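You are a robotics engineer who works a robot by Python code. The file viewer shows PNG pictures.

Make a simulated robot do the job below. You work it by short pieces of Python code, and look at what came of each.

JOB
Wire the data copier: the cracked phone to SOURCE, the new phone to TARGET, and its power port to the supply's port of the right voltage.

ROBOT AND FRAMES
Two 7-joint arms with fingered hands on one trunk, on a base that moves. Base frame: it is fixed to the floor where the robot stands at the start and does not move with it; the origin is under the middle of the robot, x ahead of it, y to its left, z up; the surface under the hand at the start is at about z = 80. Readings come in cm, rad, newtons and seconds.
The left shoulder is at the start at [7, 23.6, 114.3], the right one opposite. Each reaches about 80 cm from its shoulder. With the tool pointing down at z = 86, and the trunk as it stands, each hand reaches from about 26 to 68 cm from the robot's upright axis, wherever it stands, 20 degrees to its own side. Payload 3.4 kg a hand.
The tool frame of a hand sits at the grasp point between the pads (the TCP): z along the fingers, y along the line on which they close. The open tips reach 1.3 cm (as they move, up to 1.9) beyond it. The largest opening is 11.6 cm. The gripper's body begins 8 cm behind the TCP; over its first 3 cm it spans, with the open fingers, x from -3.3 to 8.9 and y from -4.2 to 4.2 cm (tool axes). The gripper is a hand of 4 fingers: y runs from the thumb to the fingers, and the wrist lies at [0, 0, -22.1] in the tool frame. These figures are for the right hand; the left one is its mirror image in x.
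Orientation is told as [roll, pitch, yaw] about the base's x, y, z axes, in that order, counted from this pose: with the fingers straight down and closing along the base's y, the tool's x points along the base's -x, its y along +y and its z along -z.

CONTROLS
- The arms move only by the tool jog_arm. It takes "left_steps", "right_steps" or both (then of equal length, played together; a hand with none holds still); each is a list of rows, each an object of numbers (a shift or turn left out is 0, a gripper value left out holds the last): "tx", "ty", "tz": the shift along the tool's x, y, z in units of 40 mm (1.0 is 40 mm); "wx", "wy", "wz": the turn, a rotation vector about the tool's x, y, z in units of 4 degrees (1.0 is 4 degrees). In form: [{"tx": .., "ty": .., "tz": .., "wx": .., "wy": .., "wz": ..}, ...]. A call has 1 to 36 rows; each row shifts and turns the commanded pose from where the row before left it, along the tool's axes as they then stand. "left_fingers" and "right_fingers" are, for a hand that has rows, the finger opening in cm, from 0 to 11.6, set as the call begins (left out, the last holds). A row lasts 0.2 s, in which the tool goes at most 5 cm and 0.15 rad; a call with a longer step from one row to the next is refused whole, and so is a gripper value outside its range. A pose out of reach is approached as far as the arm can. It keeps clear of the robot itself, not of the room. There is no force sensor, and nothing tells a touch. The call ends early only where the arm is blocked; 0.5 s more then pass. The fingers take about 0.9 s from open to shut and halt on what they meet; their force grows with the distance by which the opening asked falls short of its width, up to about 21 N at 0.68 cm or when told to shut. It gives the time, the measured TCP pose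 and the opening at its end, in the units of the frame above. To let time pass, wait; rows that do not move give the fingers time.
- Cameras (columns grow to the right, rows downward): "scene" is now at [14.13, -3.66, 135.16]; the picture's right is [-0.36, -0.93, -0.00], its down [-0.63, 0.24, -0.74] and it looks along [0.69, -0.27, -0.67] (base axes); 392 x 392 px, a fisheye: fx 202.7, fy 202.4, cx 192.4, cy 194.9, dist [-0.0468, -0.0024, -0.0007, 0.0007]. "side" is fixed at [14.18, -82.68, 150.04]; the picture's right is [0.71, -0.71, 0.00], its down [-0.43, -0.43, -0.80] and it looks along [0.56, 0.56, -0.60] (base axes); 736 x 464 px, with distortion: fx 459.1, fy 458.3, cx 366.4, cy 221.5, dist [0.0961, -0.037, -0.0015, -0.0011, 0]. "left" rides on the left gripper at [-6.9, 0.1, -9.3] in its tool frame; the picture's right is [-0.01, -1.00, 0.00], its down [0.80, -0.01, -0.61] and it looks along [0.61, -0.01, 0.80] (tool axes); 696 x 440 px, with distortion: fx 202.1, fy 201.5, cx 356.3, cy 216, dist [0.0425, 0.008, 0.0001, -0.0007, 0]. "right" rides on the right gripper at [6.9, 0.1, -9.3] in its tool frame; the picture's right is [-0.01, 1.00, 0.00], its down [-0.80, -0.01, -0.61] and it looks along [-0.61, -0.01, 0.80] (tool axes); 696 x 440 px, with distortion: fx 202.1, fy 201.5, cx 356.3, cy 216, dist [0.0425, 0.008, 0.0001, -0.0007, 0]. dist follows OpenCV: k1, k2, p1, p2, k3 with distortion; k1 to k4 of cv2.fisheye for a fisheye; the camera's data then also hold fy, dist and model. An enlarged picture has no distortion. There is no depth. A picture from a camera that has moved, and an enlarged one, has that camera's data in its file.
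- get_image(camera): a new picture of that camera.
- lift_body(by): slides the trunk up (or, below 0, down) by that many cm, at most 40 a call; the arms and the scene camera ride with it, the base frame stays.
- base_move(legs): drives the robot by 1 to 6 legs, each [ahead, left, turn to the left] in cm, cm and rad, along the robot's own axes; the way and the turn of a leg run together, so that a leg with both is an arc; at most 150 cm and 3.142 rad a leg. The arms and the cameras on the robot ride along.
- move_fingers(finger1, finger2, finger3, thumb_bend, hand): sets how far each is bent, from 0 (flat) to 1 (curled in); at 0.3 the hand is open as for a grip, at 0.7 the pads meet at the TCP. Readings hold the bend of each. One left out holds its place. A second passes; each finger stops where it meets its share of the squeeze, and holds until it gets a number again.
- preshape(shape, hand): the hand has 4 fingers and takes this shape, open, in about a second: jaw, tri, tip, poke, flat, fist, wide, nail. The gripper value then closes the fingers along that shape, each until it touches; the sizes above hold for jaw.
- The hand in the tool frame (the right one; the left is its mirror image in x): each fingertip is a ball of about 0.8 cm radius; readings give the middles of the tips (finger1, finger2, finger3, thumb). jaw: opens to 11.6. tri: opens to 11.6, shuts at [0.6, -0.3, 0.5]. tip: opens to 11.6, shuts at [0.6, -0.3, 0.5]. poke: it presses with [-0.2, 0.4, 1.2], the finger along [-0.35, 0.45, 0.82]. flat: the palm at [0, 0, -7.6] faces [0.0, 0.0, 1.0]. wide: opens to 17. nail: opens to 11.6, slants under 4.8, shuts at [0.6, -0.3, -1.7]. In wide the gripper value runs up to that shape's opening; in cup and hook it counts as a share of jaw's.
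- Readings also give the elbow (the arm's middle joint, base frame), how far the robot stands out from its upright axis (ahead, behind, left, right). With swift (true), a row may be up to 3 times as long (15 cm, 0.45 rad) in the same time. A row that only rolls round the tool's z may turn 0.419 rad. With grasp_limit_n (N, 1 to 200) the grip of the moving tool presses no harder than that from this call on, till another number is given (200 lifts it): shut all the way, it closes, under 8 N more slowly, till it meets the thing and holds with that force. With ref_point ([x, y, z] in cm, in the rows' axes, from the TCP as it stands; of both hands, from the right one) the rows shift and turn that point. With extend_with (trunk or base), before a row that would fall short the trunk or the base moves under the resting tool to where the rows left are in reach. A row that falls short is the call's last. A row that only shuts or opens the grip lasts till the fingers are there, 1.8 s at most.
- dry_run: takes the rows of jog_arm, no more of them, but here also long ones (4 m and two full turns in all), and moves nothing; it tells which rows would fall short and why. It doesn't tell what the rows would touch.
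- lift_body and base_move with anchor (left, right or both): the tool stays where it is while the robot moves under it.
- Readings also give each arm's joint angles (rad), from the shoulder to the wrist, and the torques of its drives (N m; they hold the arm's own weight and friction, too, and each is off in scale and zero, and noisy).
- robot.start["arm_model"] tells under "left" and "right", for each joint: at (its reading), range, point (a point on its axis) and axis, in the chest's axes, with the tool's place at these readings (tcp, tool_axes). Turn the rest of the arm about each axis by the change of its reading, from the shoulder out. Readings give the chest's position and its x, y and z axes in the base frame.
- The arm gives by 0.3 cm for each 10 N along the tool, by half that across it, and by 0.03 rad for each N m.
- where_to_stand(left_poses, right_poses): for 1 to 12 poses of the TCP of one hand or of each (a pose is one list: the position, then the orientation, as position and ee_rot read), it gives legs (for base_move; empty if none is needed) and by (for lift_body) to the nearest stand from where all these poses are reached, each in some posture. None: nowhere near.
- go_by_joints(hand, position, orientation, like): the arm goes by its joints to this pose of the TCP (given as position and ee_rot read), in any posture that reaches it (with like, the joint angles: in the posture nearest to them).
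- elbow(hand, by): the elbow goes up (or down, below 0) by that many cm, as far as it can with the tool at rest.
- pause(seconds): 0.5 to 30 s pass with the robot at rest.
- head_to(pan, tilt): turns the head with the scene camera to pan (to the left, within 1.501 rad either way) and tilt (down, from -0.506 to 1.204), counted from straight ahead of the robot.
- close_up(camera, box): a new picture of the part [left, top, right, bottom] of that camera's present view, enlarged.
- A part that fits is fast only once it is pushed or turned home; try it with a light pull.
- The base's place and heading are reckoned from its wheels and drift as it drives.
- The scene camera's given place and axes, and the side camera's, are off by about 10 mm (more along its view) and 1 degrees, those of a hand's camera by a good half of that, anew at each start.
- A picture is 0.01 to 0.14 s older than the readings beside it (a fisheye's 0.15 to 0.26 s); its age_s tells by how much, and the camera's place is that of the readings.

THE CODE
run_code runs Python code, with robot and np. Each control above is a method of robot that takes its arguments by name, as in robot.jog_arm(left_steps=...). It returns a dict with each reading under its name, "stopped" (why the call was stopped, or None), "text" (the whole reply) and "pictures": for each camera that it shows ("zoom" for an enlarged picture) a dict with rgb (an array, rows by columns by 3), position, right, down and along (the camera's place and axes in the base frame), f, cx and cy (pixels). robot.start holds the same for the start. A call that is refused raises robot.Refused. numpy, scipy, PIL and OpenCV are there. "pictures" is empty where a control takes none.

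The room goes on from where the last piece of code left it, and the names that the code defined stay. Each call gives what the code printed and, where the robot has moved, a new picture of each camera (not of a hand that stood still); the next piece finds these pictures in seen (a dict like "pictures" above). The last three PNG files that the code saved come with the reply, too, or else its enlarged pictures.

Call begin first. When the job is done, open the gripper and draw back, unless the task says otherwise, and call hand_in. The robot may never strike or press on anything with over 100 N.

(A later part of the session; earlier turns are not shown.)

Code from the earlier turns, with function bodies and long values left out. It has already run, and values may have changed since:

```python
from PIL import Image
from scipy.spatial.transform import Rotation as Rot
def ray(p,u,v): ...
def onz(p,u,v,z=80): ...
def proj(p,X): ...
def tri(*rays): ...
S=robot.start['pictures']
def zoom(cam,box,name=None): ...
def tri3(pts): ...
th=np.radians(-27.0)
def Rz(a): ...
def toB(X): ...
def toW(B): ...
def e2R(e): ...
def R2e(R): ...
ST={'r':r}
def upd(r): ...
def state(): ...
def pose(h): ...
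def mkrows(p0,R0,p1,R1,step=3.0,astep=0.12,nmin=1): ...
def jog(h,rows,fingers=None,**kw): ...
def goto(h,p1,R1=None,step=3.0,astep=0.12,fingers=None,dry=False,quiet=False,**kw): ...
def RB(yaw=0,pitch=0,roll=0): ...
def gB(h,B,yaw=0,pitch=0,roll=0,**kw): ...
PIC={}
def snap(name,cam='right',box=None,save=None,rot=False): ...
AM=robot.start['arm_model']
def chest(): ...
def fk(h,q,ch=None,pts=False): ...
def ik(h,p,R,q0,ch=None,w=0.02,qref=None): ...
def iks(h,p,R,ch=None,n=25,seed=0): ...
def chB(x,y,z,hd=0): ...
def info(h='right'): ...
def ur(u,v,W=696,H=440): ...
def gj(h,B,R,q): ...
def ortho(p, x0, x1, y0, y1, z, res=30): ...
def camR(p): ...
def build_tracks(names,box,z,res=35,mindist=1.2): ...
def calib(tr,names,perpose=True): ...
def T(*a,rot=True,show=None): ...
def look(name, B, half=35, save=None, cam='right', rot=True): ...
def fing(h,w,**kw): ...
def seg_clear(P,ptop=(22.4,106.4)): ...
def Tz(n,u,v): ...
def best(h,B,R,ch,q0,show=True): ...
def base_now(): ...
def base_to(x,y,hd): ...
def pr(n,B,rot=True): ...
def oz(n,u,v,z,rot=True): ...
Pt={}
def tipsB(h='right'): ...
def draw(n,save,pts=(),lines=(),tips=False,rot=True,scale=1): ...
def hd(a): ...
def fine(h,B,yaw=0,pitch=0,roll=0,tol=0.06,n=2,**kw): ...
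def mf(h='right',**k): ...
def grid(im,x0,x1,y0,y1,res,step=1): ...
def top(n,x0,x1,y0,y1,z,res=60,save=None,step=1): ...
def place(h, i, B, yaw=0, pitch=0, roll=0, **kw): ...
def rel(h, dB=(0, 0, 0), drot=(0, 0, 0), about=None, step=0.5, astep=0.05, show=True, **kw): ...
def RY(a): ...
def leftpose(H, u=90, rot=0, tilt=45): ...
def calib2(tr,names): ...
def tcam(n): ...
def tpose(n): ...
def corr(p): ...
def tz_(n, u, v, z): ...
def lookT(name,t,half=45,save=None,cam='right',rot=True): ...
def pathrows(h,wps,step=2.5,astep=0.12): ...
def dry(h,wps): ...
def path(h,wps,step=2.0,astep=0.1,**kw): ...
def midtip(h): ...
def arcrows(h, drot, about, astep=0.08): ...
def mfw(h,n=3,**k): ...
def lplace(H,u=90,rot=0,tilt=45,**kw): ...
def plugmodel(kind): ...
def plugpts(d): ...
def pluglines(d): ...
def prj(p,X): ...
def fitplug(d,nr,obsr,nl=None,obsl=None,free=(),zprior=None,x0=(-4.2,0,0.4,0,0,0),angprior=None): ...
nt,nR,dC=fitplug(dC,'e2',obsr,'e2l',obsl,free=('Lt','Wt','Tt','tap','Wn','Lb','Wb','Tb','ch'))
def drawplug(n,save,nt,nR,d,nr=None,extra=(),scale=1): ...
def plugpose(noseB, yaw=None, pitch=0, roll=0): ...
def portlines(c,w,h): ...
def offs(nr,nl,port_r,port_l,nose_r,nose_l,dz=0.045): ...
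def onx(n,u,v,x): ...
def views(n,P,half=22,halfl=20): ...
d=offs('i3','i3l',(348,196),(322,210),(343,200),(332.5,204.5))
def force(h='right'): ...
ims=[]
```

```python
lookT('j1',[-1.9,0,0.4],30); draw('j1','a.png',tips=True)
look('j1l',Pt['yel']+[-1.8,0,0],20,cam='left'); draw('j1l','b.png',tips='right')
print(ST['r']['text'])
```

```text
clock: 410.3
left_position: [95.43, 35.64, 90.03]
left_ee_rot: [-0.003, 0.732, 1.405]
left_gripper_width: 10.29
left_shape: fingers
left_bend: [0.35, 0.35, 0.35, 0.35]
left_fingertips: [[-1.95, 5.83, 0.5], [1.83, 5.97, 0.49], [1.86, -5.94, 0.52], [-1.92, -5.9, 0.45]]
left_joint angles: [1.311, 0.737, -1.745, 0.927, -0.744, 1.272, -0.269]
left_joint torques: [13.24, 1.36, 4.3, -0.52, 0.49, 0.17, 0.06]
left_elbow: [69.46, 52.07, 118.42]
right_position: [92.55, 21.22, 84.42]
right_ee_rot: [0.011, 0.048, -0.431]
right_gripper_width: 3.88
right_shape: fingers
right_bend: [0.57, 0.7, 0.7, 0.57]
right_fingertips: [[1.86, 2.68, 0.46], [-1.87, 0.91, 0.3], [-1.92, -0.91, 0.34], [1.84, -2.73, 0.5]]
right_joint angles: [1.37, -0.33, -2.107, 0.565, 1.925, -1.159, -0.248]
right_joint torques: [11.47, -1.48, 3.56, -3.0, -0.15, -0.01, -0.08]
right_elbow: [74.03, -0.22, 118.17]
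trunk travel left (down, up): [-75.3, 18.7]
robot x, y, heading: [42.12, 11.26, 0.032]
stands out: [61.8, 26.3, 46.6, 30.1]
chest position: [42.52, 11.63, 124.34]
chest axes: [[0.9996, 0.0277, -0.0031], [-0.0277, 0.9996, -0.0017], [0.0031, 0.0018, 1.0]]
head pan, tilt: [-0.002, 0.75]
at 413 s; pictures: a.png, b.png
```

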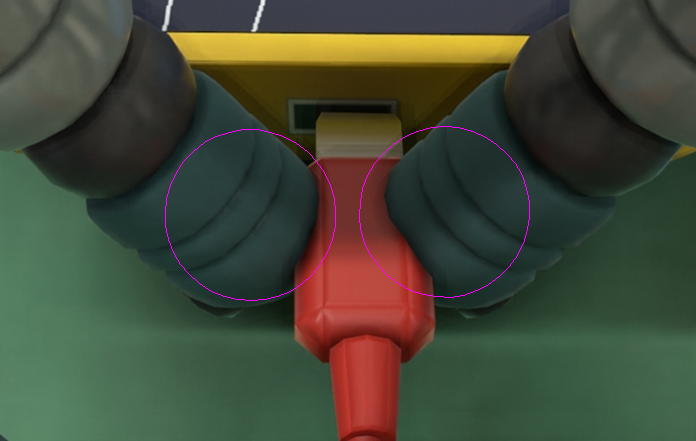

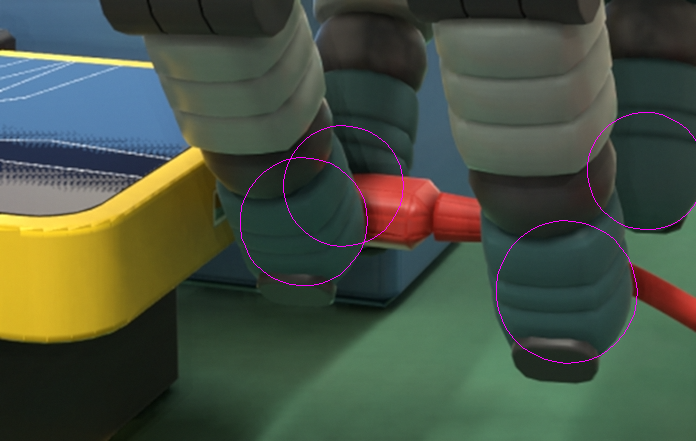

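```python
nt2,nR2,_=fitplug(dC,'j1',dict(noseTL=(320,113),noseTR=(397,114),tapTL=(316,122),tapTR=(402,123),bfTR=(400,158),brTL=(322,308),brTR=(405,308)),x0=(-3.2,0,0.4,0,0,0))
Rn=Rz(th).T@tpose('j1')[1]@nR2; print('plug rpy',Rot.from_matrix(Rn).as_euler('xyz',degrees=True),toB(tpose('j1')[0]+tpose('j1')[1]@nt2))
drawplug('j1l','c.png',nt2,nR2,dC,'j1')
for uv in[(350.5,209.5),(394.5,209),(351,220),(394.5,219.5)]: print(onx('p2',*uv,36.85))
rel('right',[-0.3,0.16,0]); state(); print(force())
views('i6',Pt['yel'])
```

```text
nose in tool [-2.97 -0.14  0.09] +- [0.08 0.01 0.08] rpy [-0.31 -3.02 -0.61] +- [0.72 0.55 0.18] off [0. 0. 0.] {} rms 1.23
plug rpy [ 0.29 -0.26  1.67] [36.45 55.48 84.22]
[36.85 23.06 84.16]
[36.85 22.08 84.16]
[36.85 23.09 83.74]
[36.85 22.11 83.74]
right [33.25 55.76 84.41] rpy [0.63 2.75 2.31] w 3.88
[-0.69 -0.31]
at 414 s; pictures: scene, side, c.png, a.png, b.png
```

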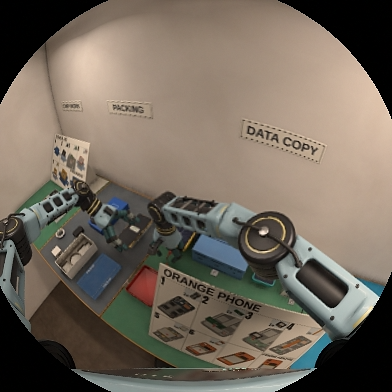

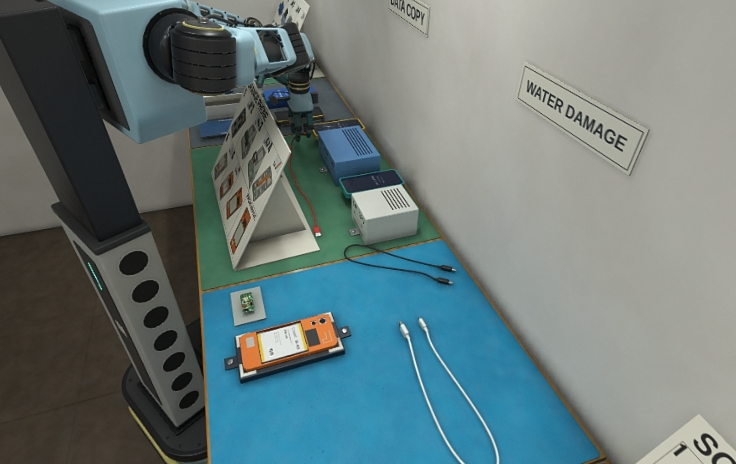

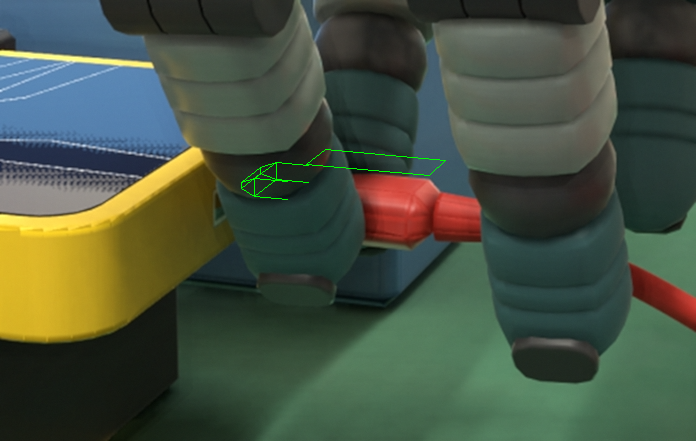

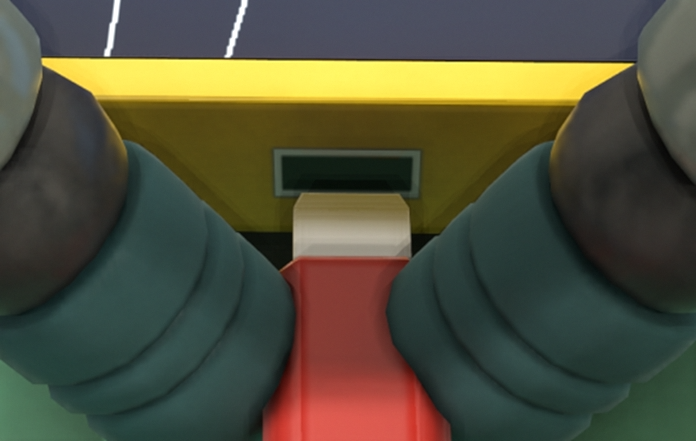

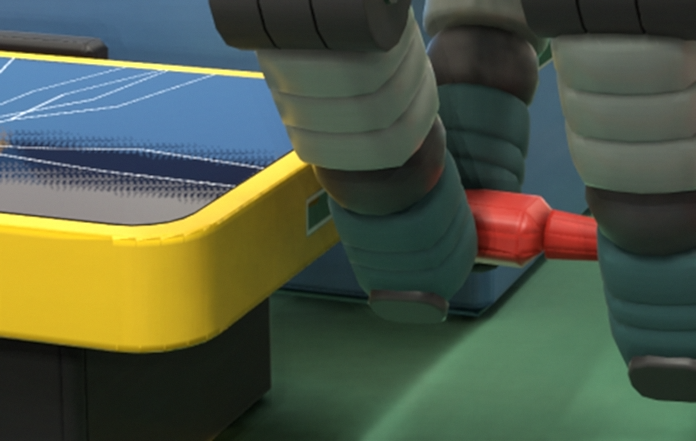

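```python
def pushseq(P,steps,n='i7',fmax=12):
    ims=[]
    for d in steps:
        rel('right',d,step=0.15,show=False); F=force()
        print(d,'tcp',toB(pose('right')[0]),'F',F,ST['r']['right_fingertips'][1:3])
        look(n,P+[-0.5,0,0],22); look(n+'l',P+[-0.5,0,0],20,cam='left')
        ims.append(np.hstack([PIC[n]['rgb'][::-1,::-1][100:340,170:530],PIC[n+'l']['rgb'][::-1,::-1][100:340,240:640]]))
        if F[0]>fmax: break
    Image.fromarray(np.vstack(ims)).save('a.png')
pushseq(Pt['yel'],[[0.25,0.04,0],[0.25,0,0],[0.25,0,0]])
```

```text
[0.25, 0.04, 0] tcp [33.46 55.9  84.51] F [0.9  0.07] [[-1.88, 0.95, 0.24], [-1.87, -1.03, 0.38]]
[0.25, 0, 0] tcp [33.55 55.84 84.48] F [2.57 0.02] [[-1.88, 0.95, 0.24], [-1.87, -1.03, 0.38]]
[0.25, 0, 0] tcp [33.61 55.83 84.46] F [ 3.1  -0.08] [[-1.88, 0.95, 0.24], [-1.87, -1.03, 0.38]]
at 416 s; pictures: scene, right, side, a.png
```

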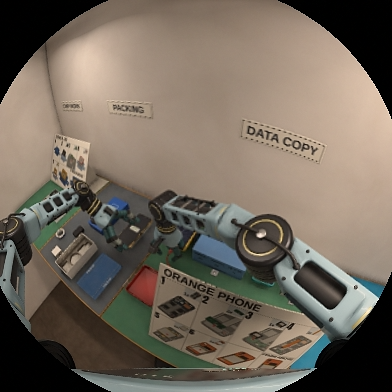

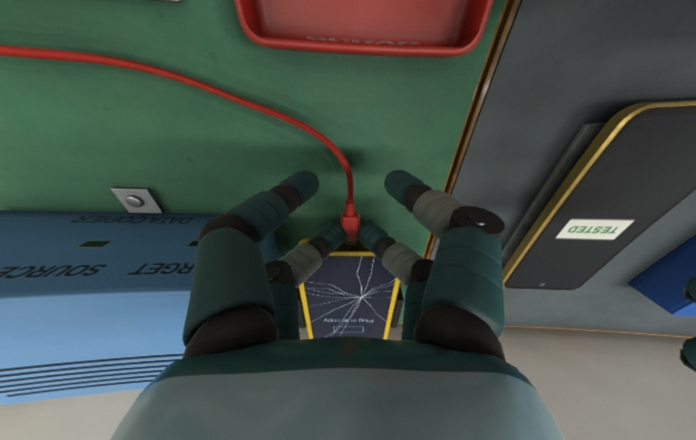

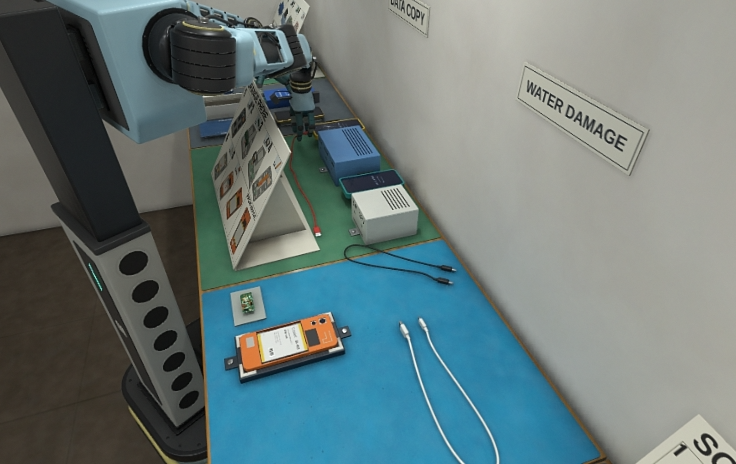

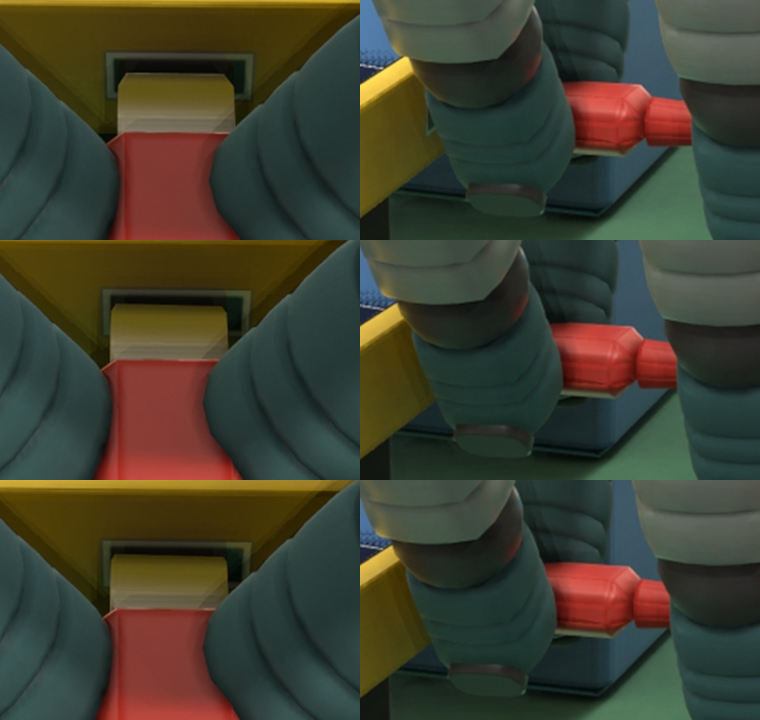

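```python
pushseq(Pt['yel'],[[0,-0.15,0],[0,0,0.15],[0,0,-0.3],[0,0,0.15]])
```

```text
[0, -0.15, 0] tcp [33.66 55.78 84.41] F [ 3.48 -0.88] [[-1.88, 0.95, 0.24], [-1.87, -1.03, 0.38]]
[0, 0, 0.15] tcp [33.92 55.53 84.61] F [ 1.96 -1.09] [[-1.88, 0.95, 0.24], [-1.87, -1.03, 0.38]]
[0, 0, -0.3] tcp [33.84 55.63 84.18] F [ 1.66 -0.6 ] [[-1.88, 0.95, 0.24], [-1.87, -1.03, 0.38]]
[0, 0, 0.15] tcp [33.87 55.74 84.35] F [ 2.88 -0.67] [[-1.88, 0.95, 0.24], [-1.87, -1.03, 0.38]]
at 419 s; pictures: scene, side, a.png
```

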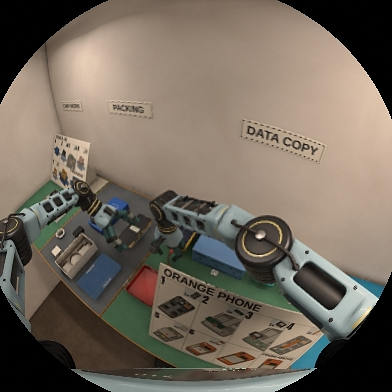

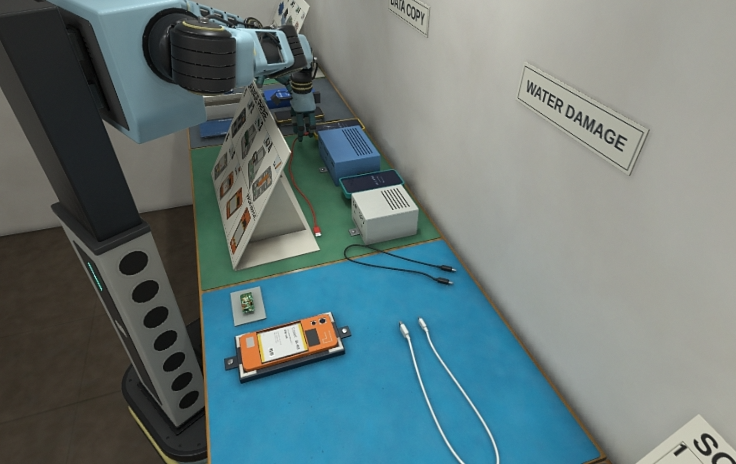

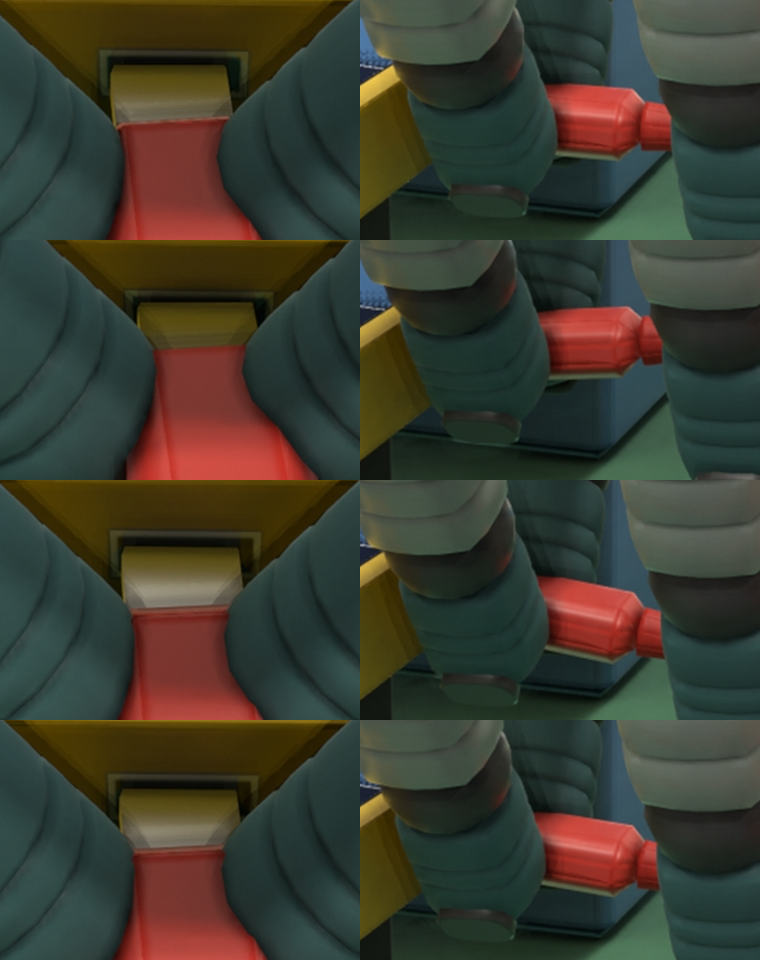

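```python
pushseq(Pt['yel'],[[0,0.03,0.13]])
im0=np.array(Image.open('a.png'))
rel('right',[0.7,-0.05,0.03],step=1.0); print(force(),ST['r']['right_fingertips'][1:3])
pushseq(Pt['yel'],[[0,0,0]])
Image.fromarray(np.vstack([im0,np.array(Image.open('a.png'))])).save('a.png')
lookT('j2',[-1.9,0,0.4],35,'b.png')
```

```text
[0, 0.03, 0.13] tcp [33.84 55.67 84.46] F [ 2.57 -0.46] [[-1.88, 0.95, 0.24], [-1.87, -1.03, 0.38]]
right [34.22 55.54 84.53] rpy [0.63 3.04 2.42] w 3.88
[ 6.68 -1.1 ] [[-1.88, 0.95, 0.24], [-1.87, -1.03, 0.38]]
[0, 0, 0] tcp [34.23 55.52 84.52] F [ 7.64 -1.22] [[-1.88, 0.95, 0.24], [-1.87, -1.03, 0.38]]
at 421 s; pictures: scene, side, a.png, b.png
```

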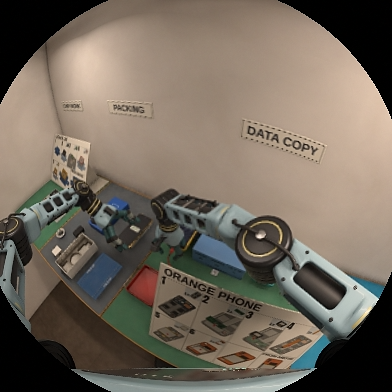

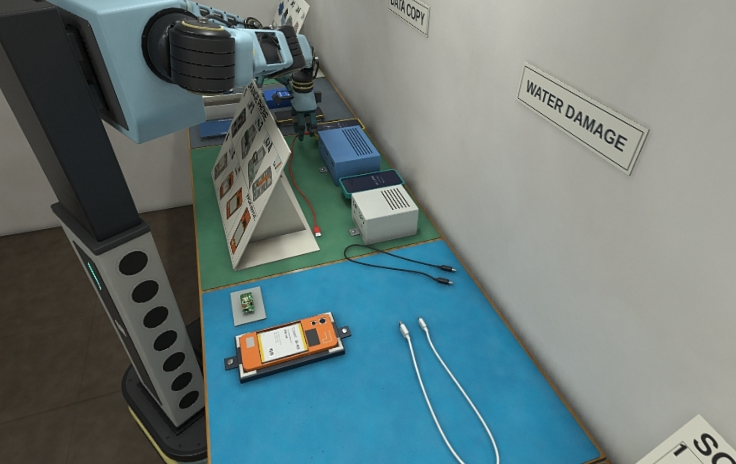

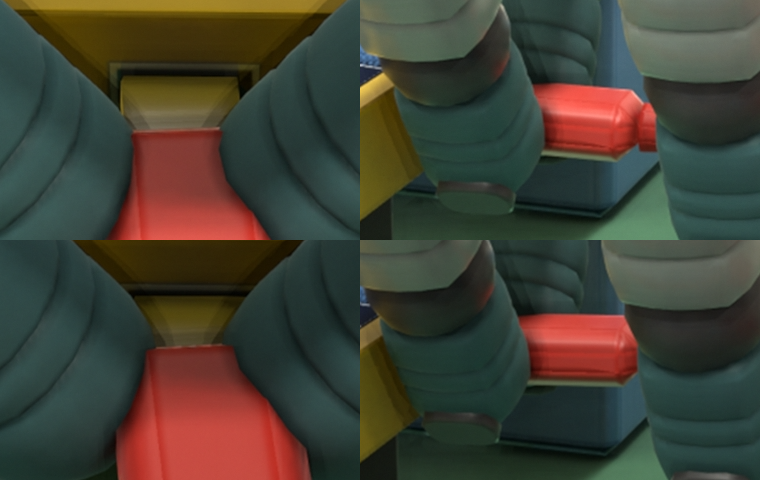

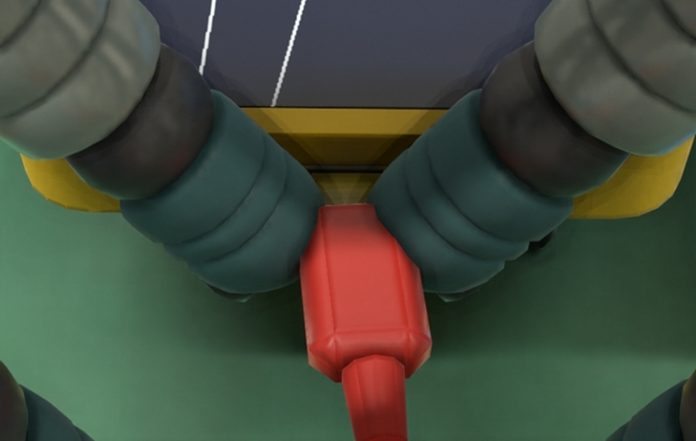

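```python
rel('right',[-2.5,0,0],step=1.2)
lookT('j3',[-1.9,0,0.4],35,'a.png'); print(ST['r']['right_fingertips'])
look('j3l',midtip('right'),20,'b.png',cam='left')
```

```text
right [32.17 55.5  84.52] rpy [0.52 2.75 2.36] w 3.88
[[1.86, 2.68, 0.46], [-1.88, 0.95, 0.24], [-1.87, -1.03, 0.38], [1.84, -2.73, 0.5]]
at 422 s; pictures: scene, right, side, a.png, b.png
```

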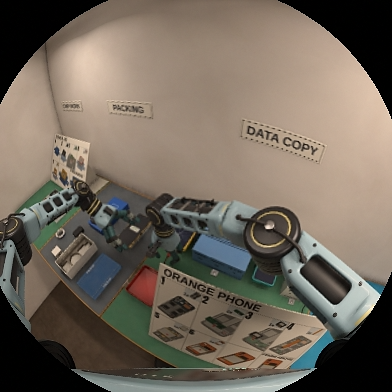

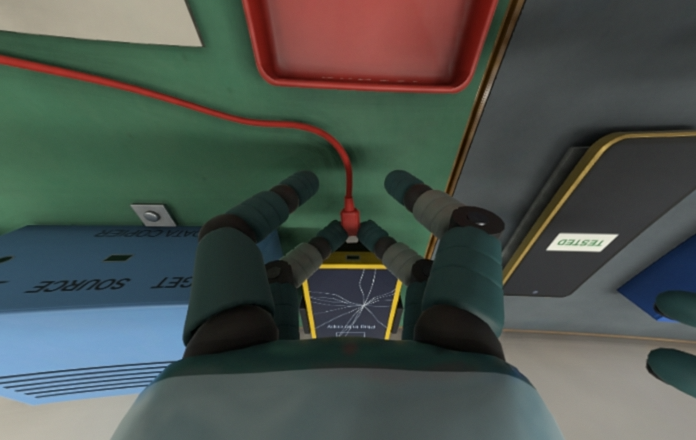

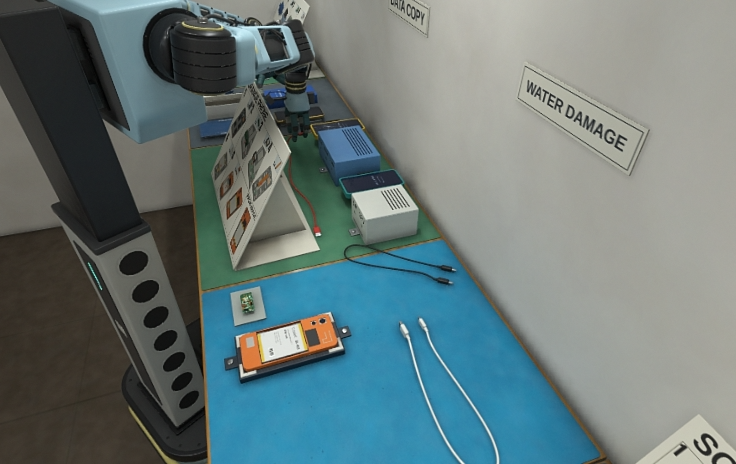

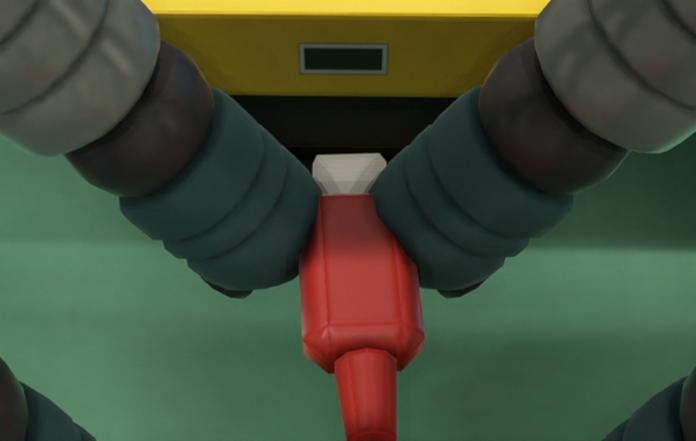

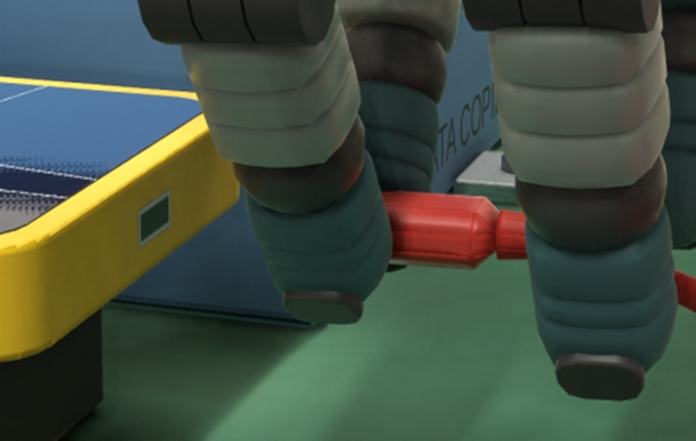

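```python
path('right',[([30.5,54,86.5],10),([30,51,86.5],50),([29.7,48,86],85)],step=2,astep=0.14)
print(ST['r']['right_fingertips'])
lookT('j4',[-1.9,0,0.4],45,'a.png')
gB('right',[29.7,48,81.7],85,step=1.2)
mf('right',finger2=0.63,finger3=0.63)
rel('right',[0,0,3],step=0.8)
look('j5',[29.7,49,80.5],45,'b.png')
rel('right',[1.5,0,5],step=1.5)
zoom('side',[220,170,480,340],'c.png')
```

```text
right [29.7  48.24 86.  ] rpy [-0.06 -0.23 85.16] | []
q [1.566, 0.014, -2.093, 1.374, 1.674, -1.054, -1.222] elbow [ 33.35  21.29 123.05] chest [ -6.72  24.13 124.46] clear [ 9.1 17.3]
[[1.86, 2.68, 0.46], [-1.88, 0.95, 0.24], [-1.87, -1.03, 0.38], [1.84, -2.73, 0.5]]
right at B [29.61 47.93 81.68] err [-0.11 -0.02 -0.02] ang err 0.20 deg w 3.88
[0.57, 0.63, 0.63, 0.57] [[1.86, 2.68, 0.46], [-1.89, 1.93, 0.39], [-1.91, -1.81, 0.39], [1.84, -2.73, 0.5]]
right [29.58 47.91 84.68] rpy [-0.06 -0.29 85.16] w 3.88
right [31.16 47.91 89.68] rpy [-0.06 -0.29 85.16] w 3.88
at 430 s; pictures: scene, right, side, a.png, b.png, c.png
```

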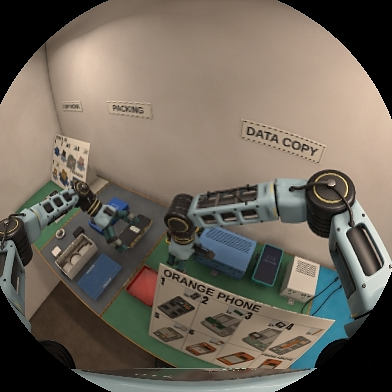

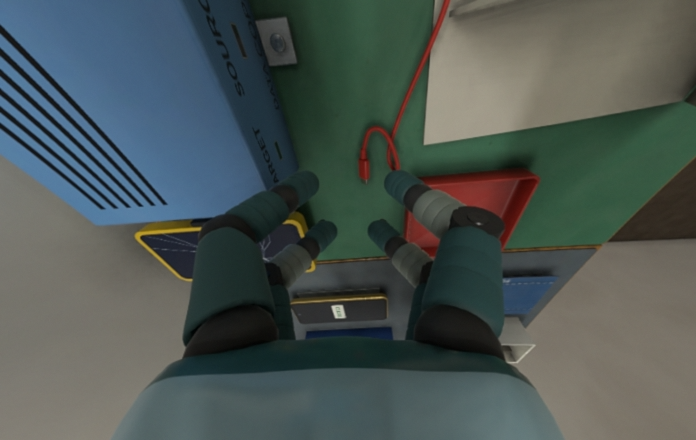

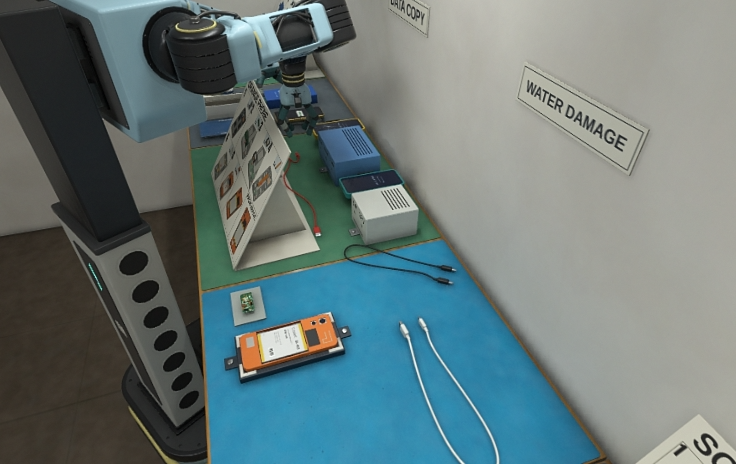

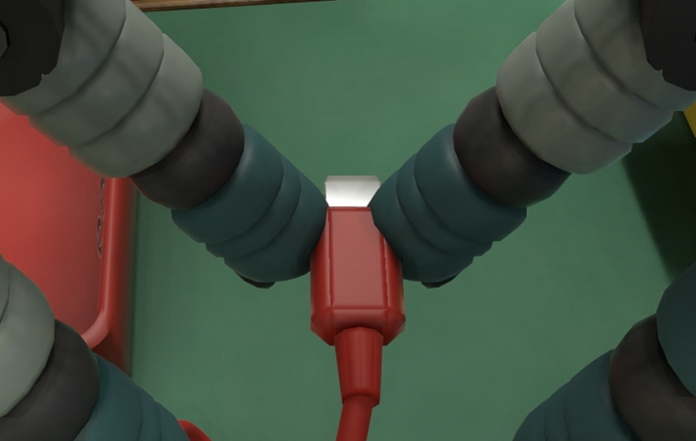

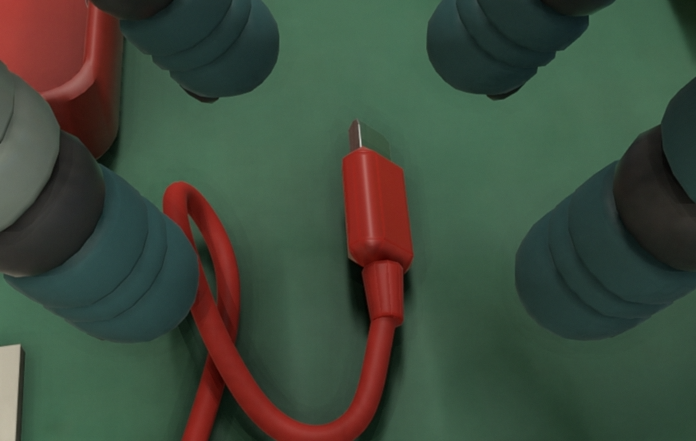

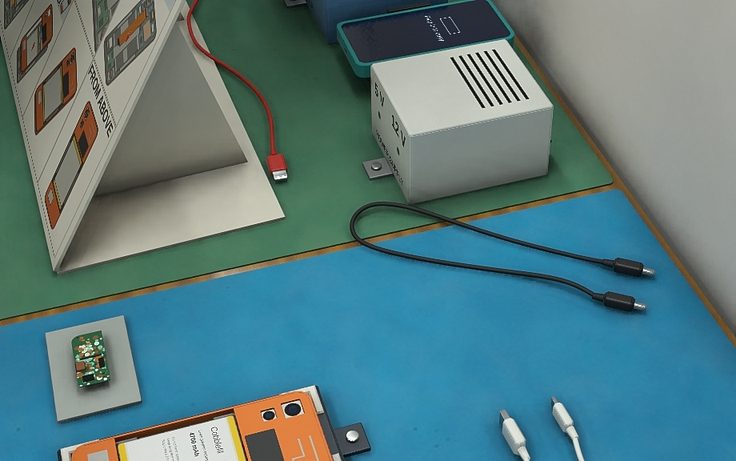

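```python
path('right',[([32.5,40,92],60),([33,20,92],20),([34,0,93],0),([42,-8,92],-30)],step=2.5)
gB('right',[47,-9,86.5],-35); state()
look('k2',[51,-11.5,80.5],50,'a.png')
top('k2',46,56,-17,-7,81.05,60,'b.png')
```

```text
right [41.87 -8.01 92.36] rpy [ -0.23   0.17 -30.18] | []
q [1.737, 2.009, -2.002, 2.009, 1.382, -1.351, -0.508] elbow [ 15.21 -20.57 122.08] chest [ -6.59  23.79 124.52] clear [22.8 21.1]
right at B [47.19 -9.09 86.51] err [ 0.13 -0.16  0.01] ang err 0.27 deg w 3.85
at 439 s; pictures: scene, right, side, a.png, b.png
```

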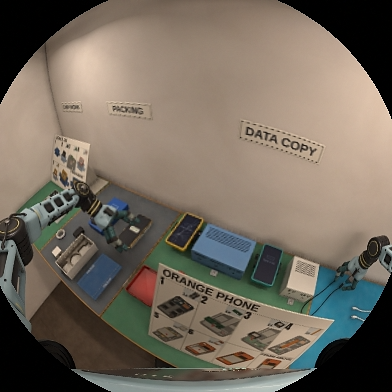

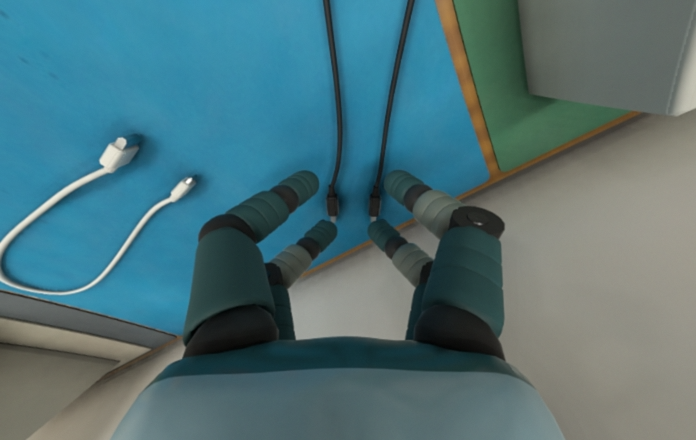

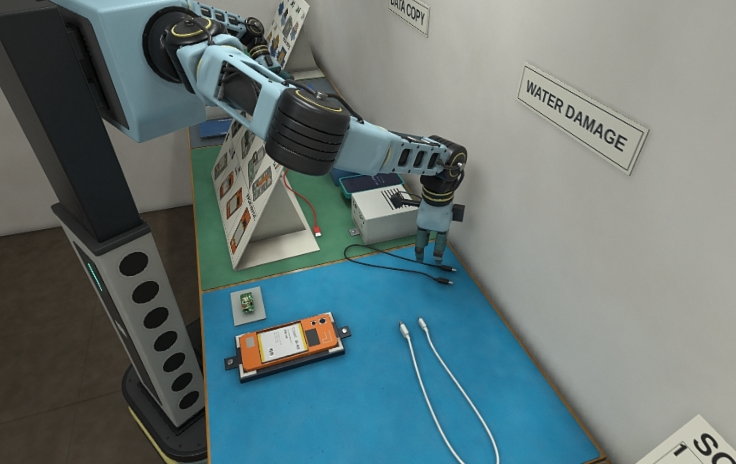

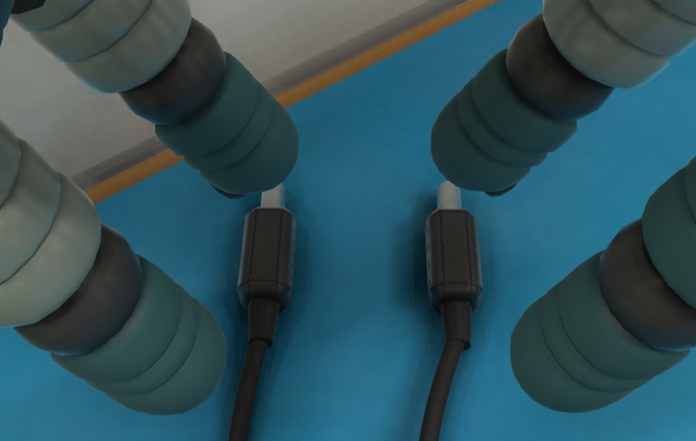

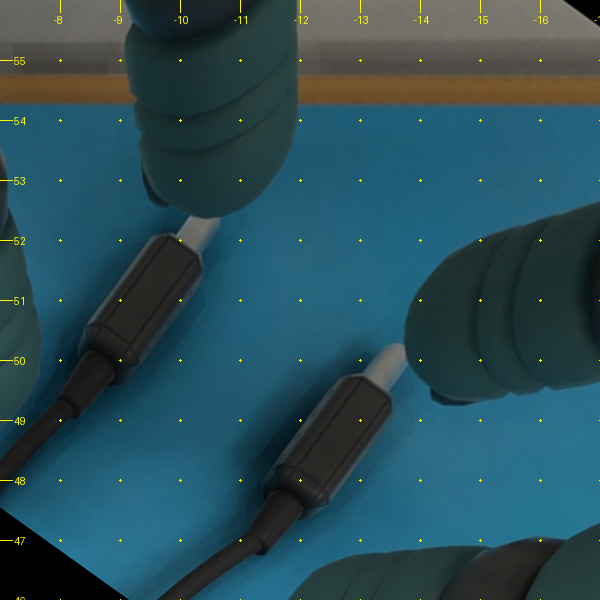

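```python
fing('right',1.9)
uK=-34; gK=np.array([50.66,-9.1,0])
FP=np.array([-1.9,0,0.45])
place('right',FP,gK+[0,0,82.6],uK)
state(); look('k3',gK+[0,0,80.6],45); draw('k3','a.png',tips=True)
top('k3',46,56,-14,-5,81.05,60,'b.png')
print(midtip('right'))
```

```text
tip w 2.11 bend [0.62, 0.64, 0.64, 0.63] tips [[1.96, 1.94, 0.49], [-1.93, 1.7, 0.39], [-1.91, -1.68, 0.43], [1.9, -1.86, 0.45]]
right at [48.94 -7.99 83.1 ] err [-0.14  0.05  0.05] ang [ 0.06 -0.32  0.38] None
[50.52 -9.08 82.56]
at 442 s; pictures: scene, right, side, a.png, b.png
```

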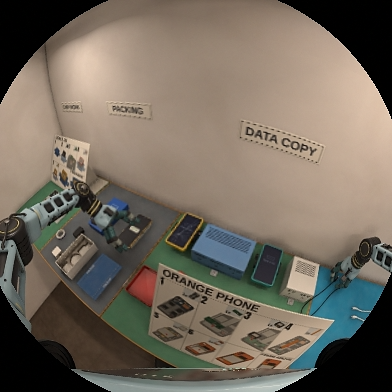

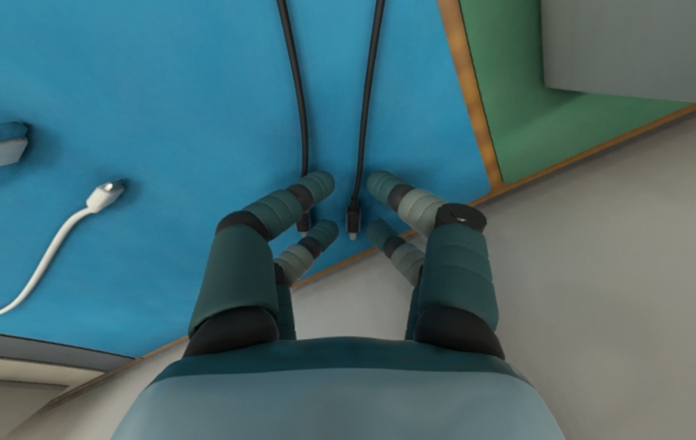

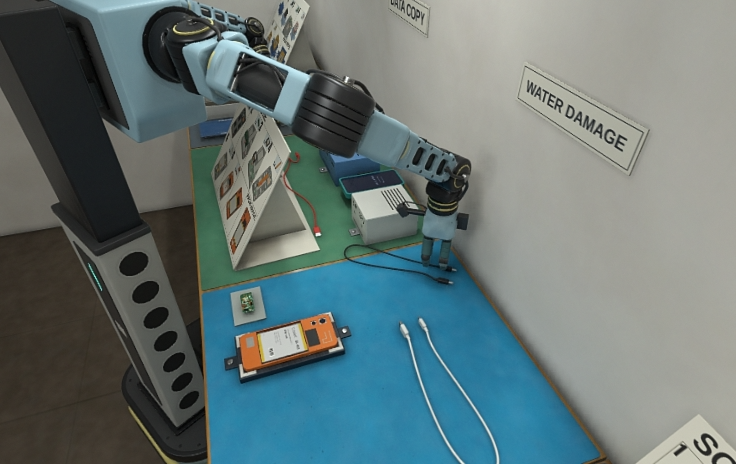

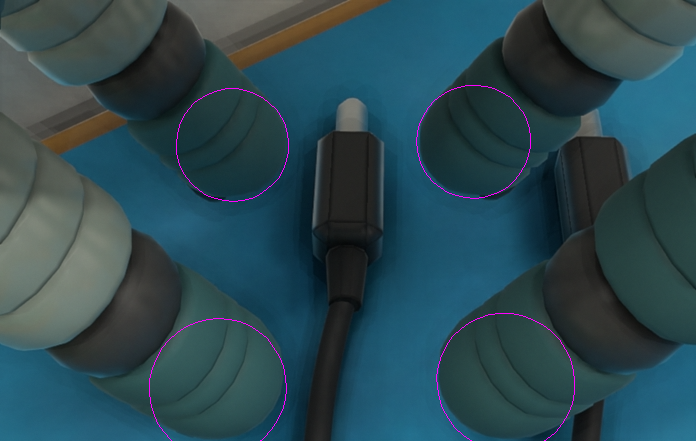

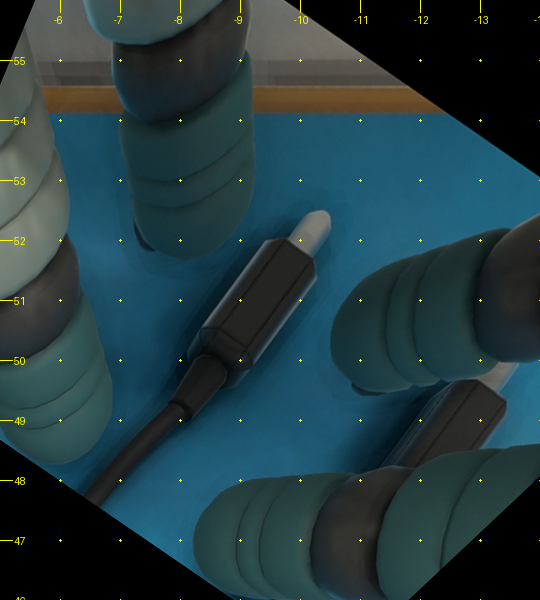

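```python
rel('right',0.12*hd(uK)+[0,0,-1.5],step=0.4); rel('right',[0,0,-0.25])
lookT('k4',[-1.2,0,0.5],45,'a.png')
fing('right',0.0,grasp_limit_n=200)
lookT('k5',[-1.2,0,0.5],45,'b.png')
rel('right',[-1.5,0.5,4],step=0.8); state(); print(ST['r']['right_fingertips'],ST['r']['right_gripper_width'])
lookT('k6',[-1.2,0,0.5],45,'c.png')
```

```text
right [49.26 -7.94 81.66] rpy [  0.11  -0.23 -33.62] w 1.95
right [49.27 -8.06 81.37] rpy [  0.11  -0.23 -33.62] w 1.97
tip w 0.02 bend [0.69, 0.67, 0.66, 0.7] tips [[1.79, 0.93, 0.62], [-1.92, 1.35, 0.52], [-1.84, -1.3, 0.55], [1.9, -0.37, 0.59]]
right [47.66 -7.67 85.39] rpy [  0.23  -0.23 -33.62] w 0.02
[[1.89, 0.69, 0.53], [-1.94, 1.08, 0.4], [-1.97, -0.94, 0.34], [1.93, -0.23, 0.53]] 0.02
at 447 s; pictures: scene, right, side, a.png, b.png, c.png
```

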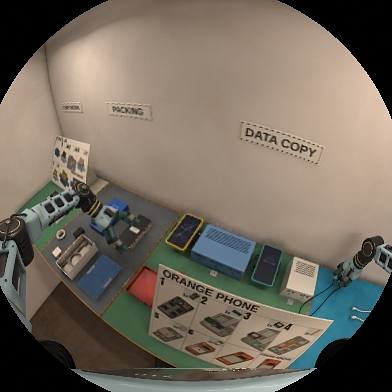

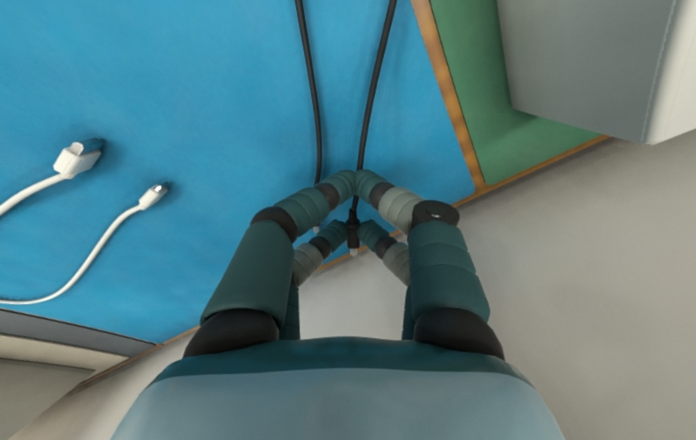

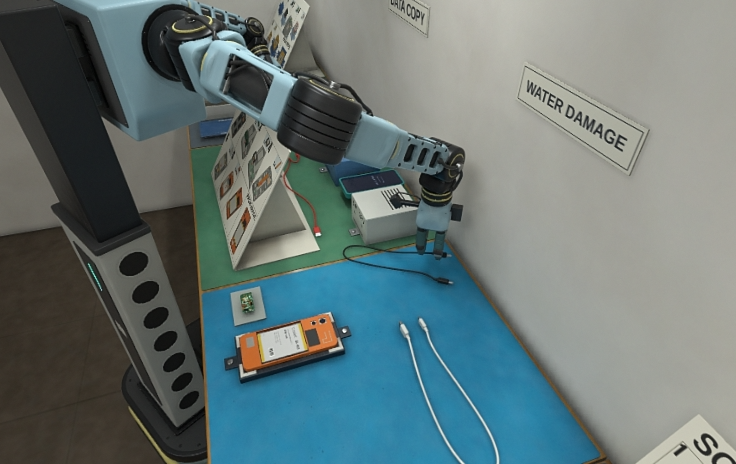

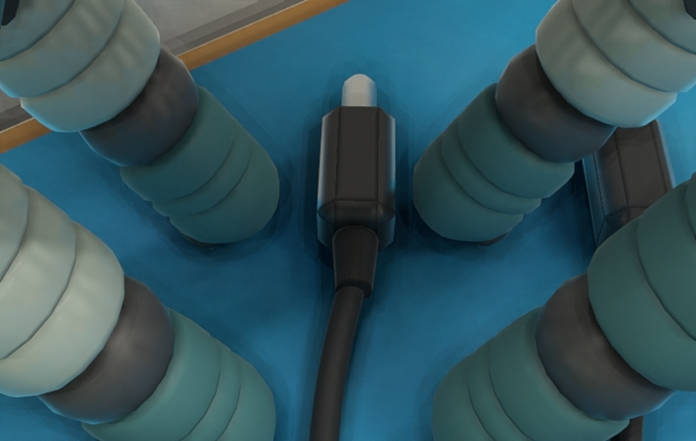

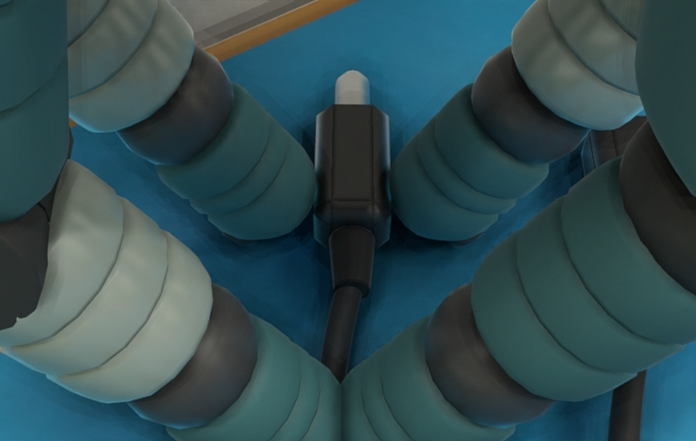

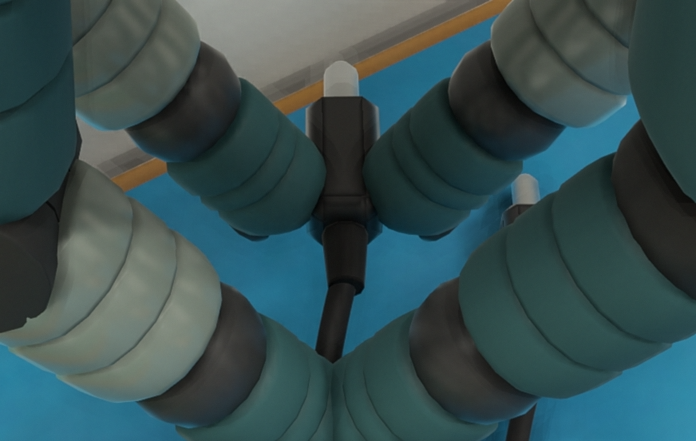

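```python
path('right',[([42,-6,94],-30),([32,-6,96],-15),([24,-9,91],0)],step=2.5)
zoom('side',[220,170,480,340],'a.png')
path('right',[([28,-4,88],0),([31,3,86],0),([30.8,6.4,84.6],0)],step=2)
state()
look('k7',Pt['p12']+[-1.5,0,0],35,'b.png')
def sidez(name,B,half=20,save=None):
    u,v=proj(S['side'],toW(B))[0]; u+=SO[0];v+=SO[1]
    return snap(name,cam='side',box=[float(u-half*1.586),float(v-half),float(u+half*1.586),float(v+half)],save=save)
SO=np.array([359,222])-proj(S['side'],toW(Pt['p12']))[0]; print(SO)
sidez('k7s',Pt['p12']+[-1.5,0,0],25,'c.png')
```

```text
right [23.9  -8.86 91.05] rpy [ 0.11 -0.23 -0.22] | []
q [1.267, 2.555, -2.025, 2.512, 1.196, -1.0, -1.063] elbow [  0.39 -18.81 130.19] chest [ -6.73  23.84 125.15] clear [15.4 22.3]
right [30.83  6.43 84.59] rpy [-0.11  0.06  0.3 ] | []
q [1.272, 1.66, -2.058, 2.367, 0.969, -1.033, -0.204] elbow [ 23.36 -17.77 123.98] chest [ -6.71  23.8  125.29] clear [ 7.9 21.1]
[-9.6  -9.88]
at 454 s; pictures: scene, right, side, a.png, b.png, c.png
```

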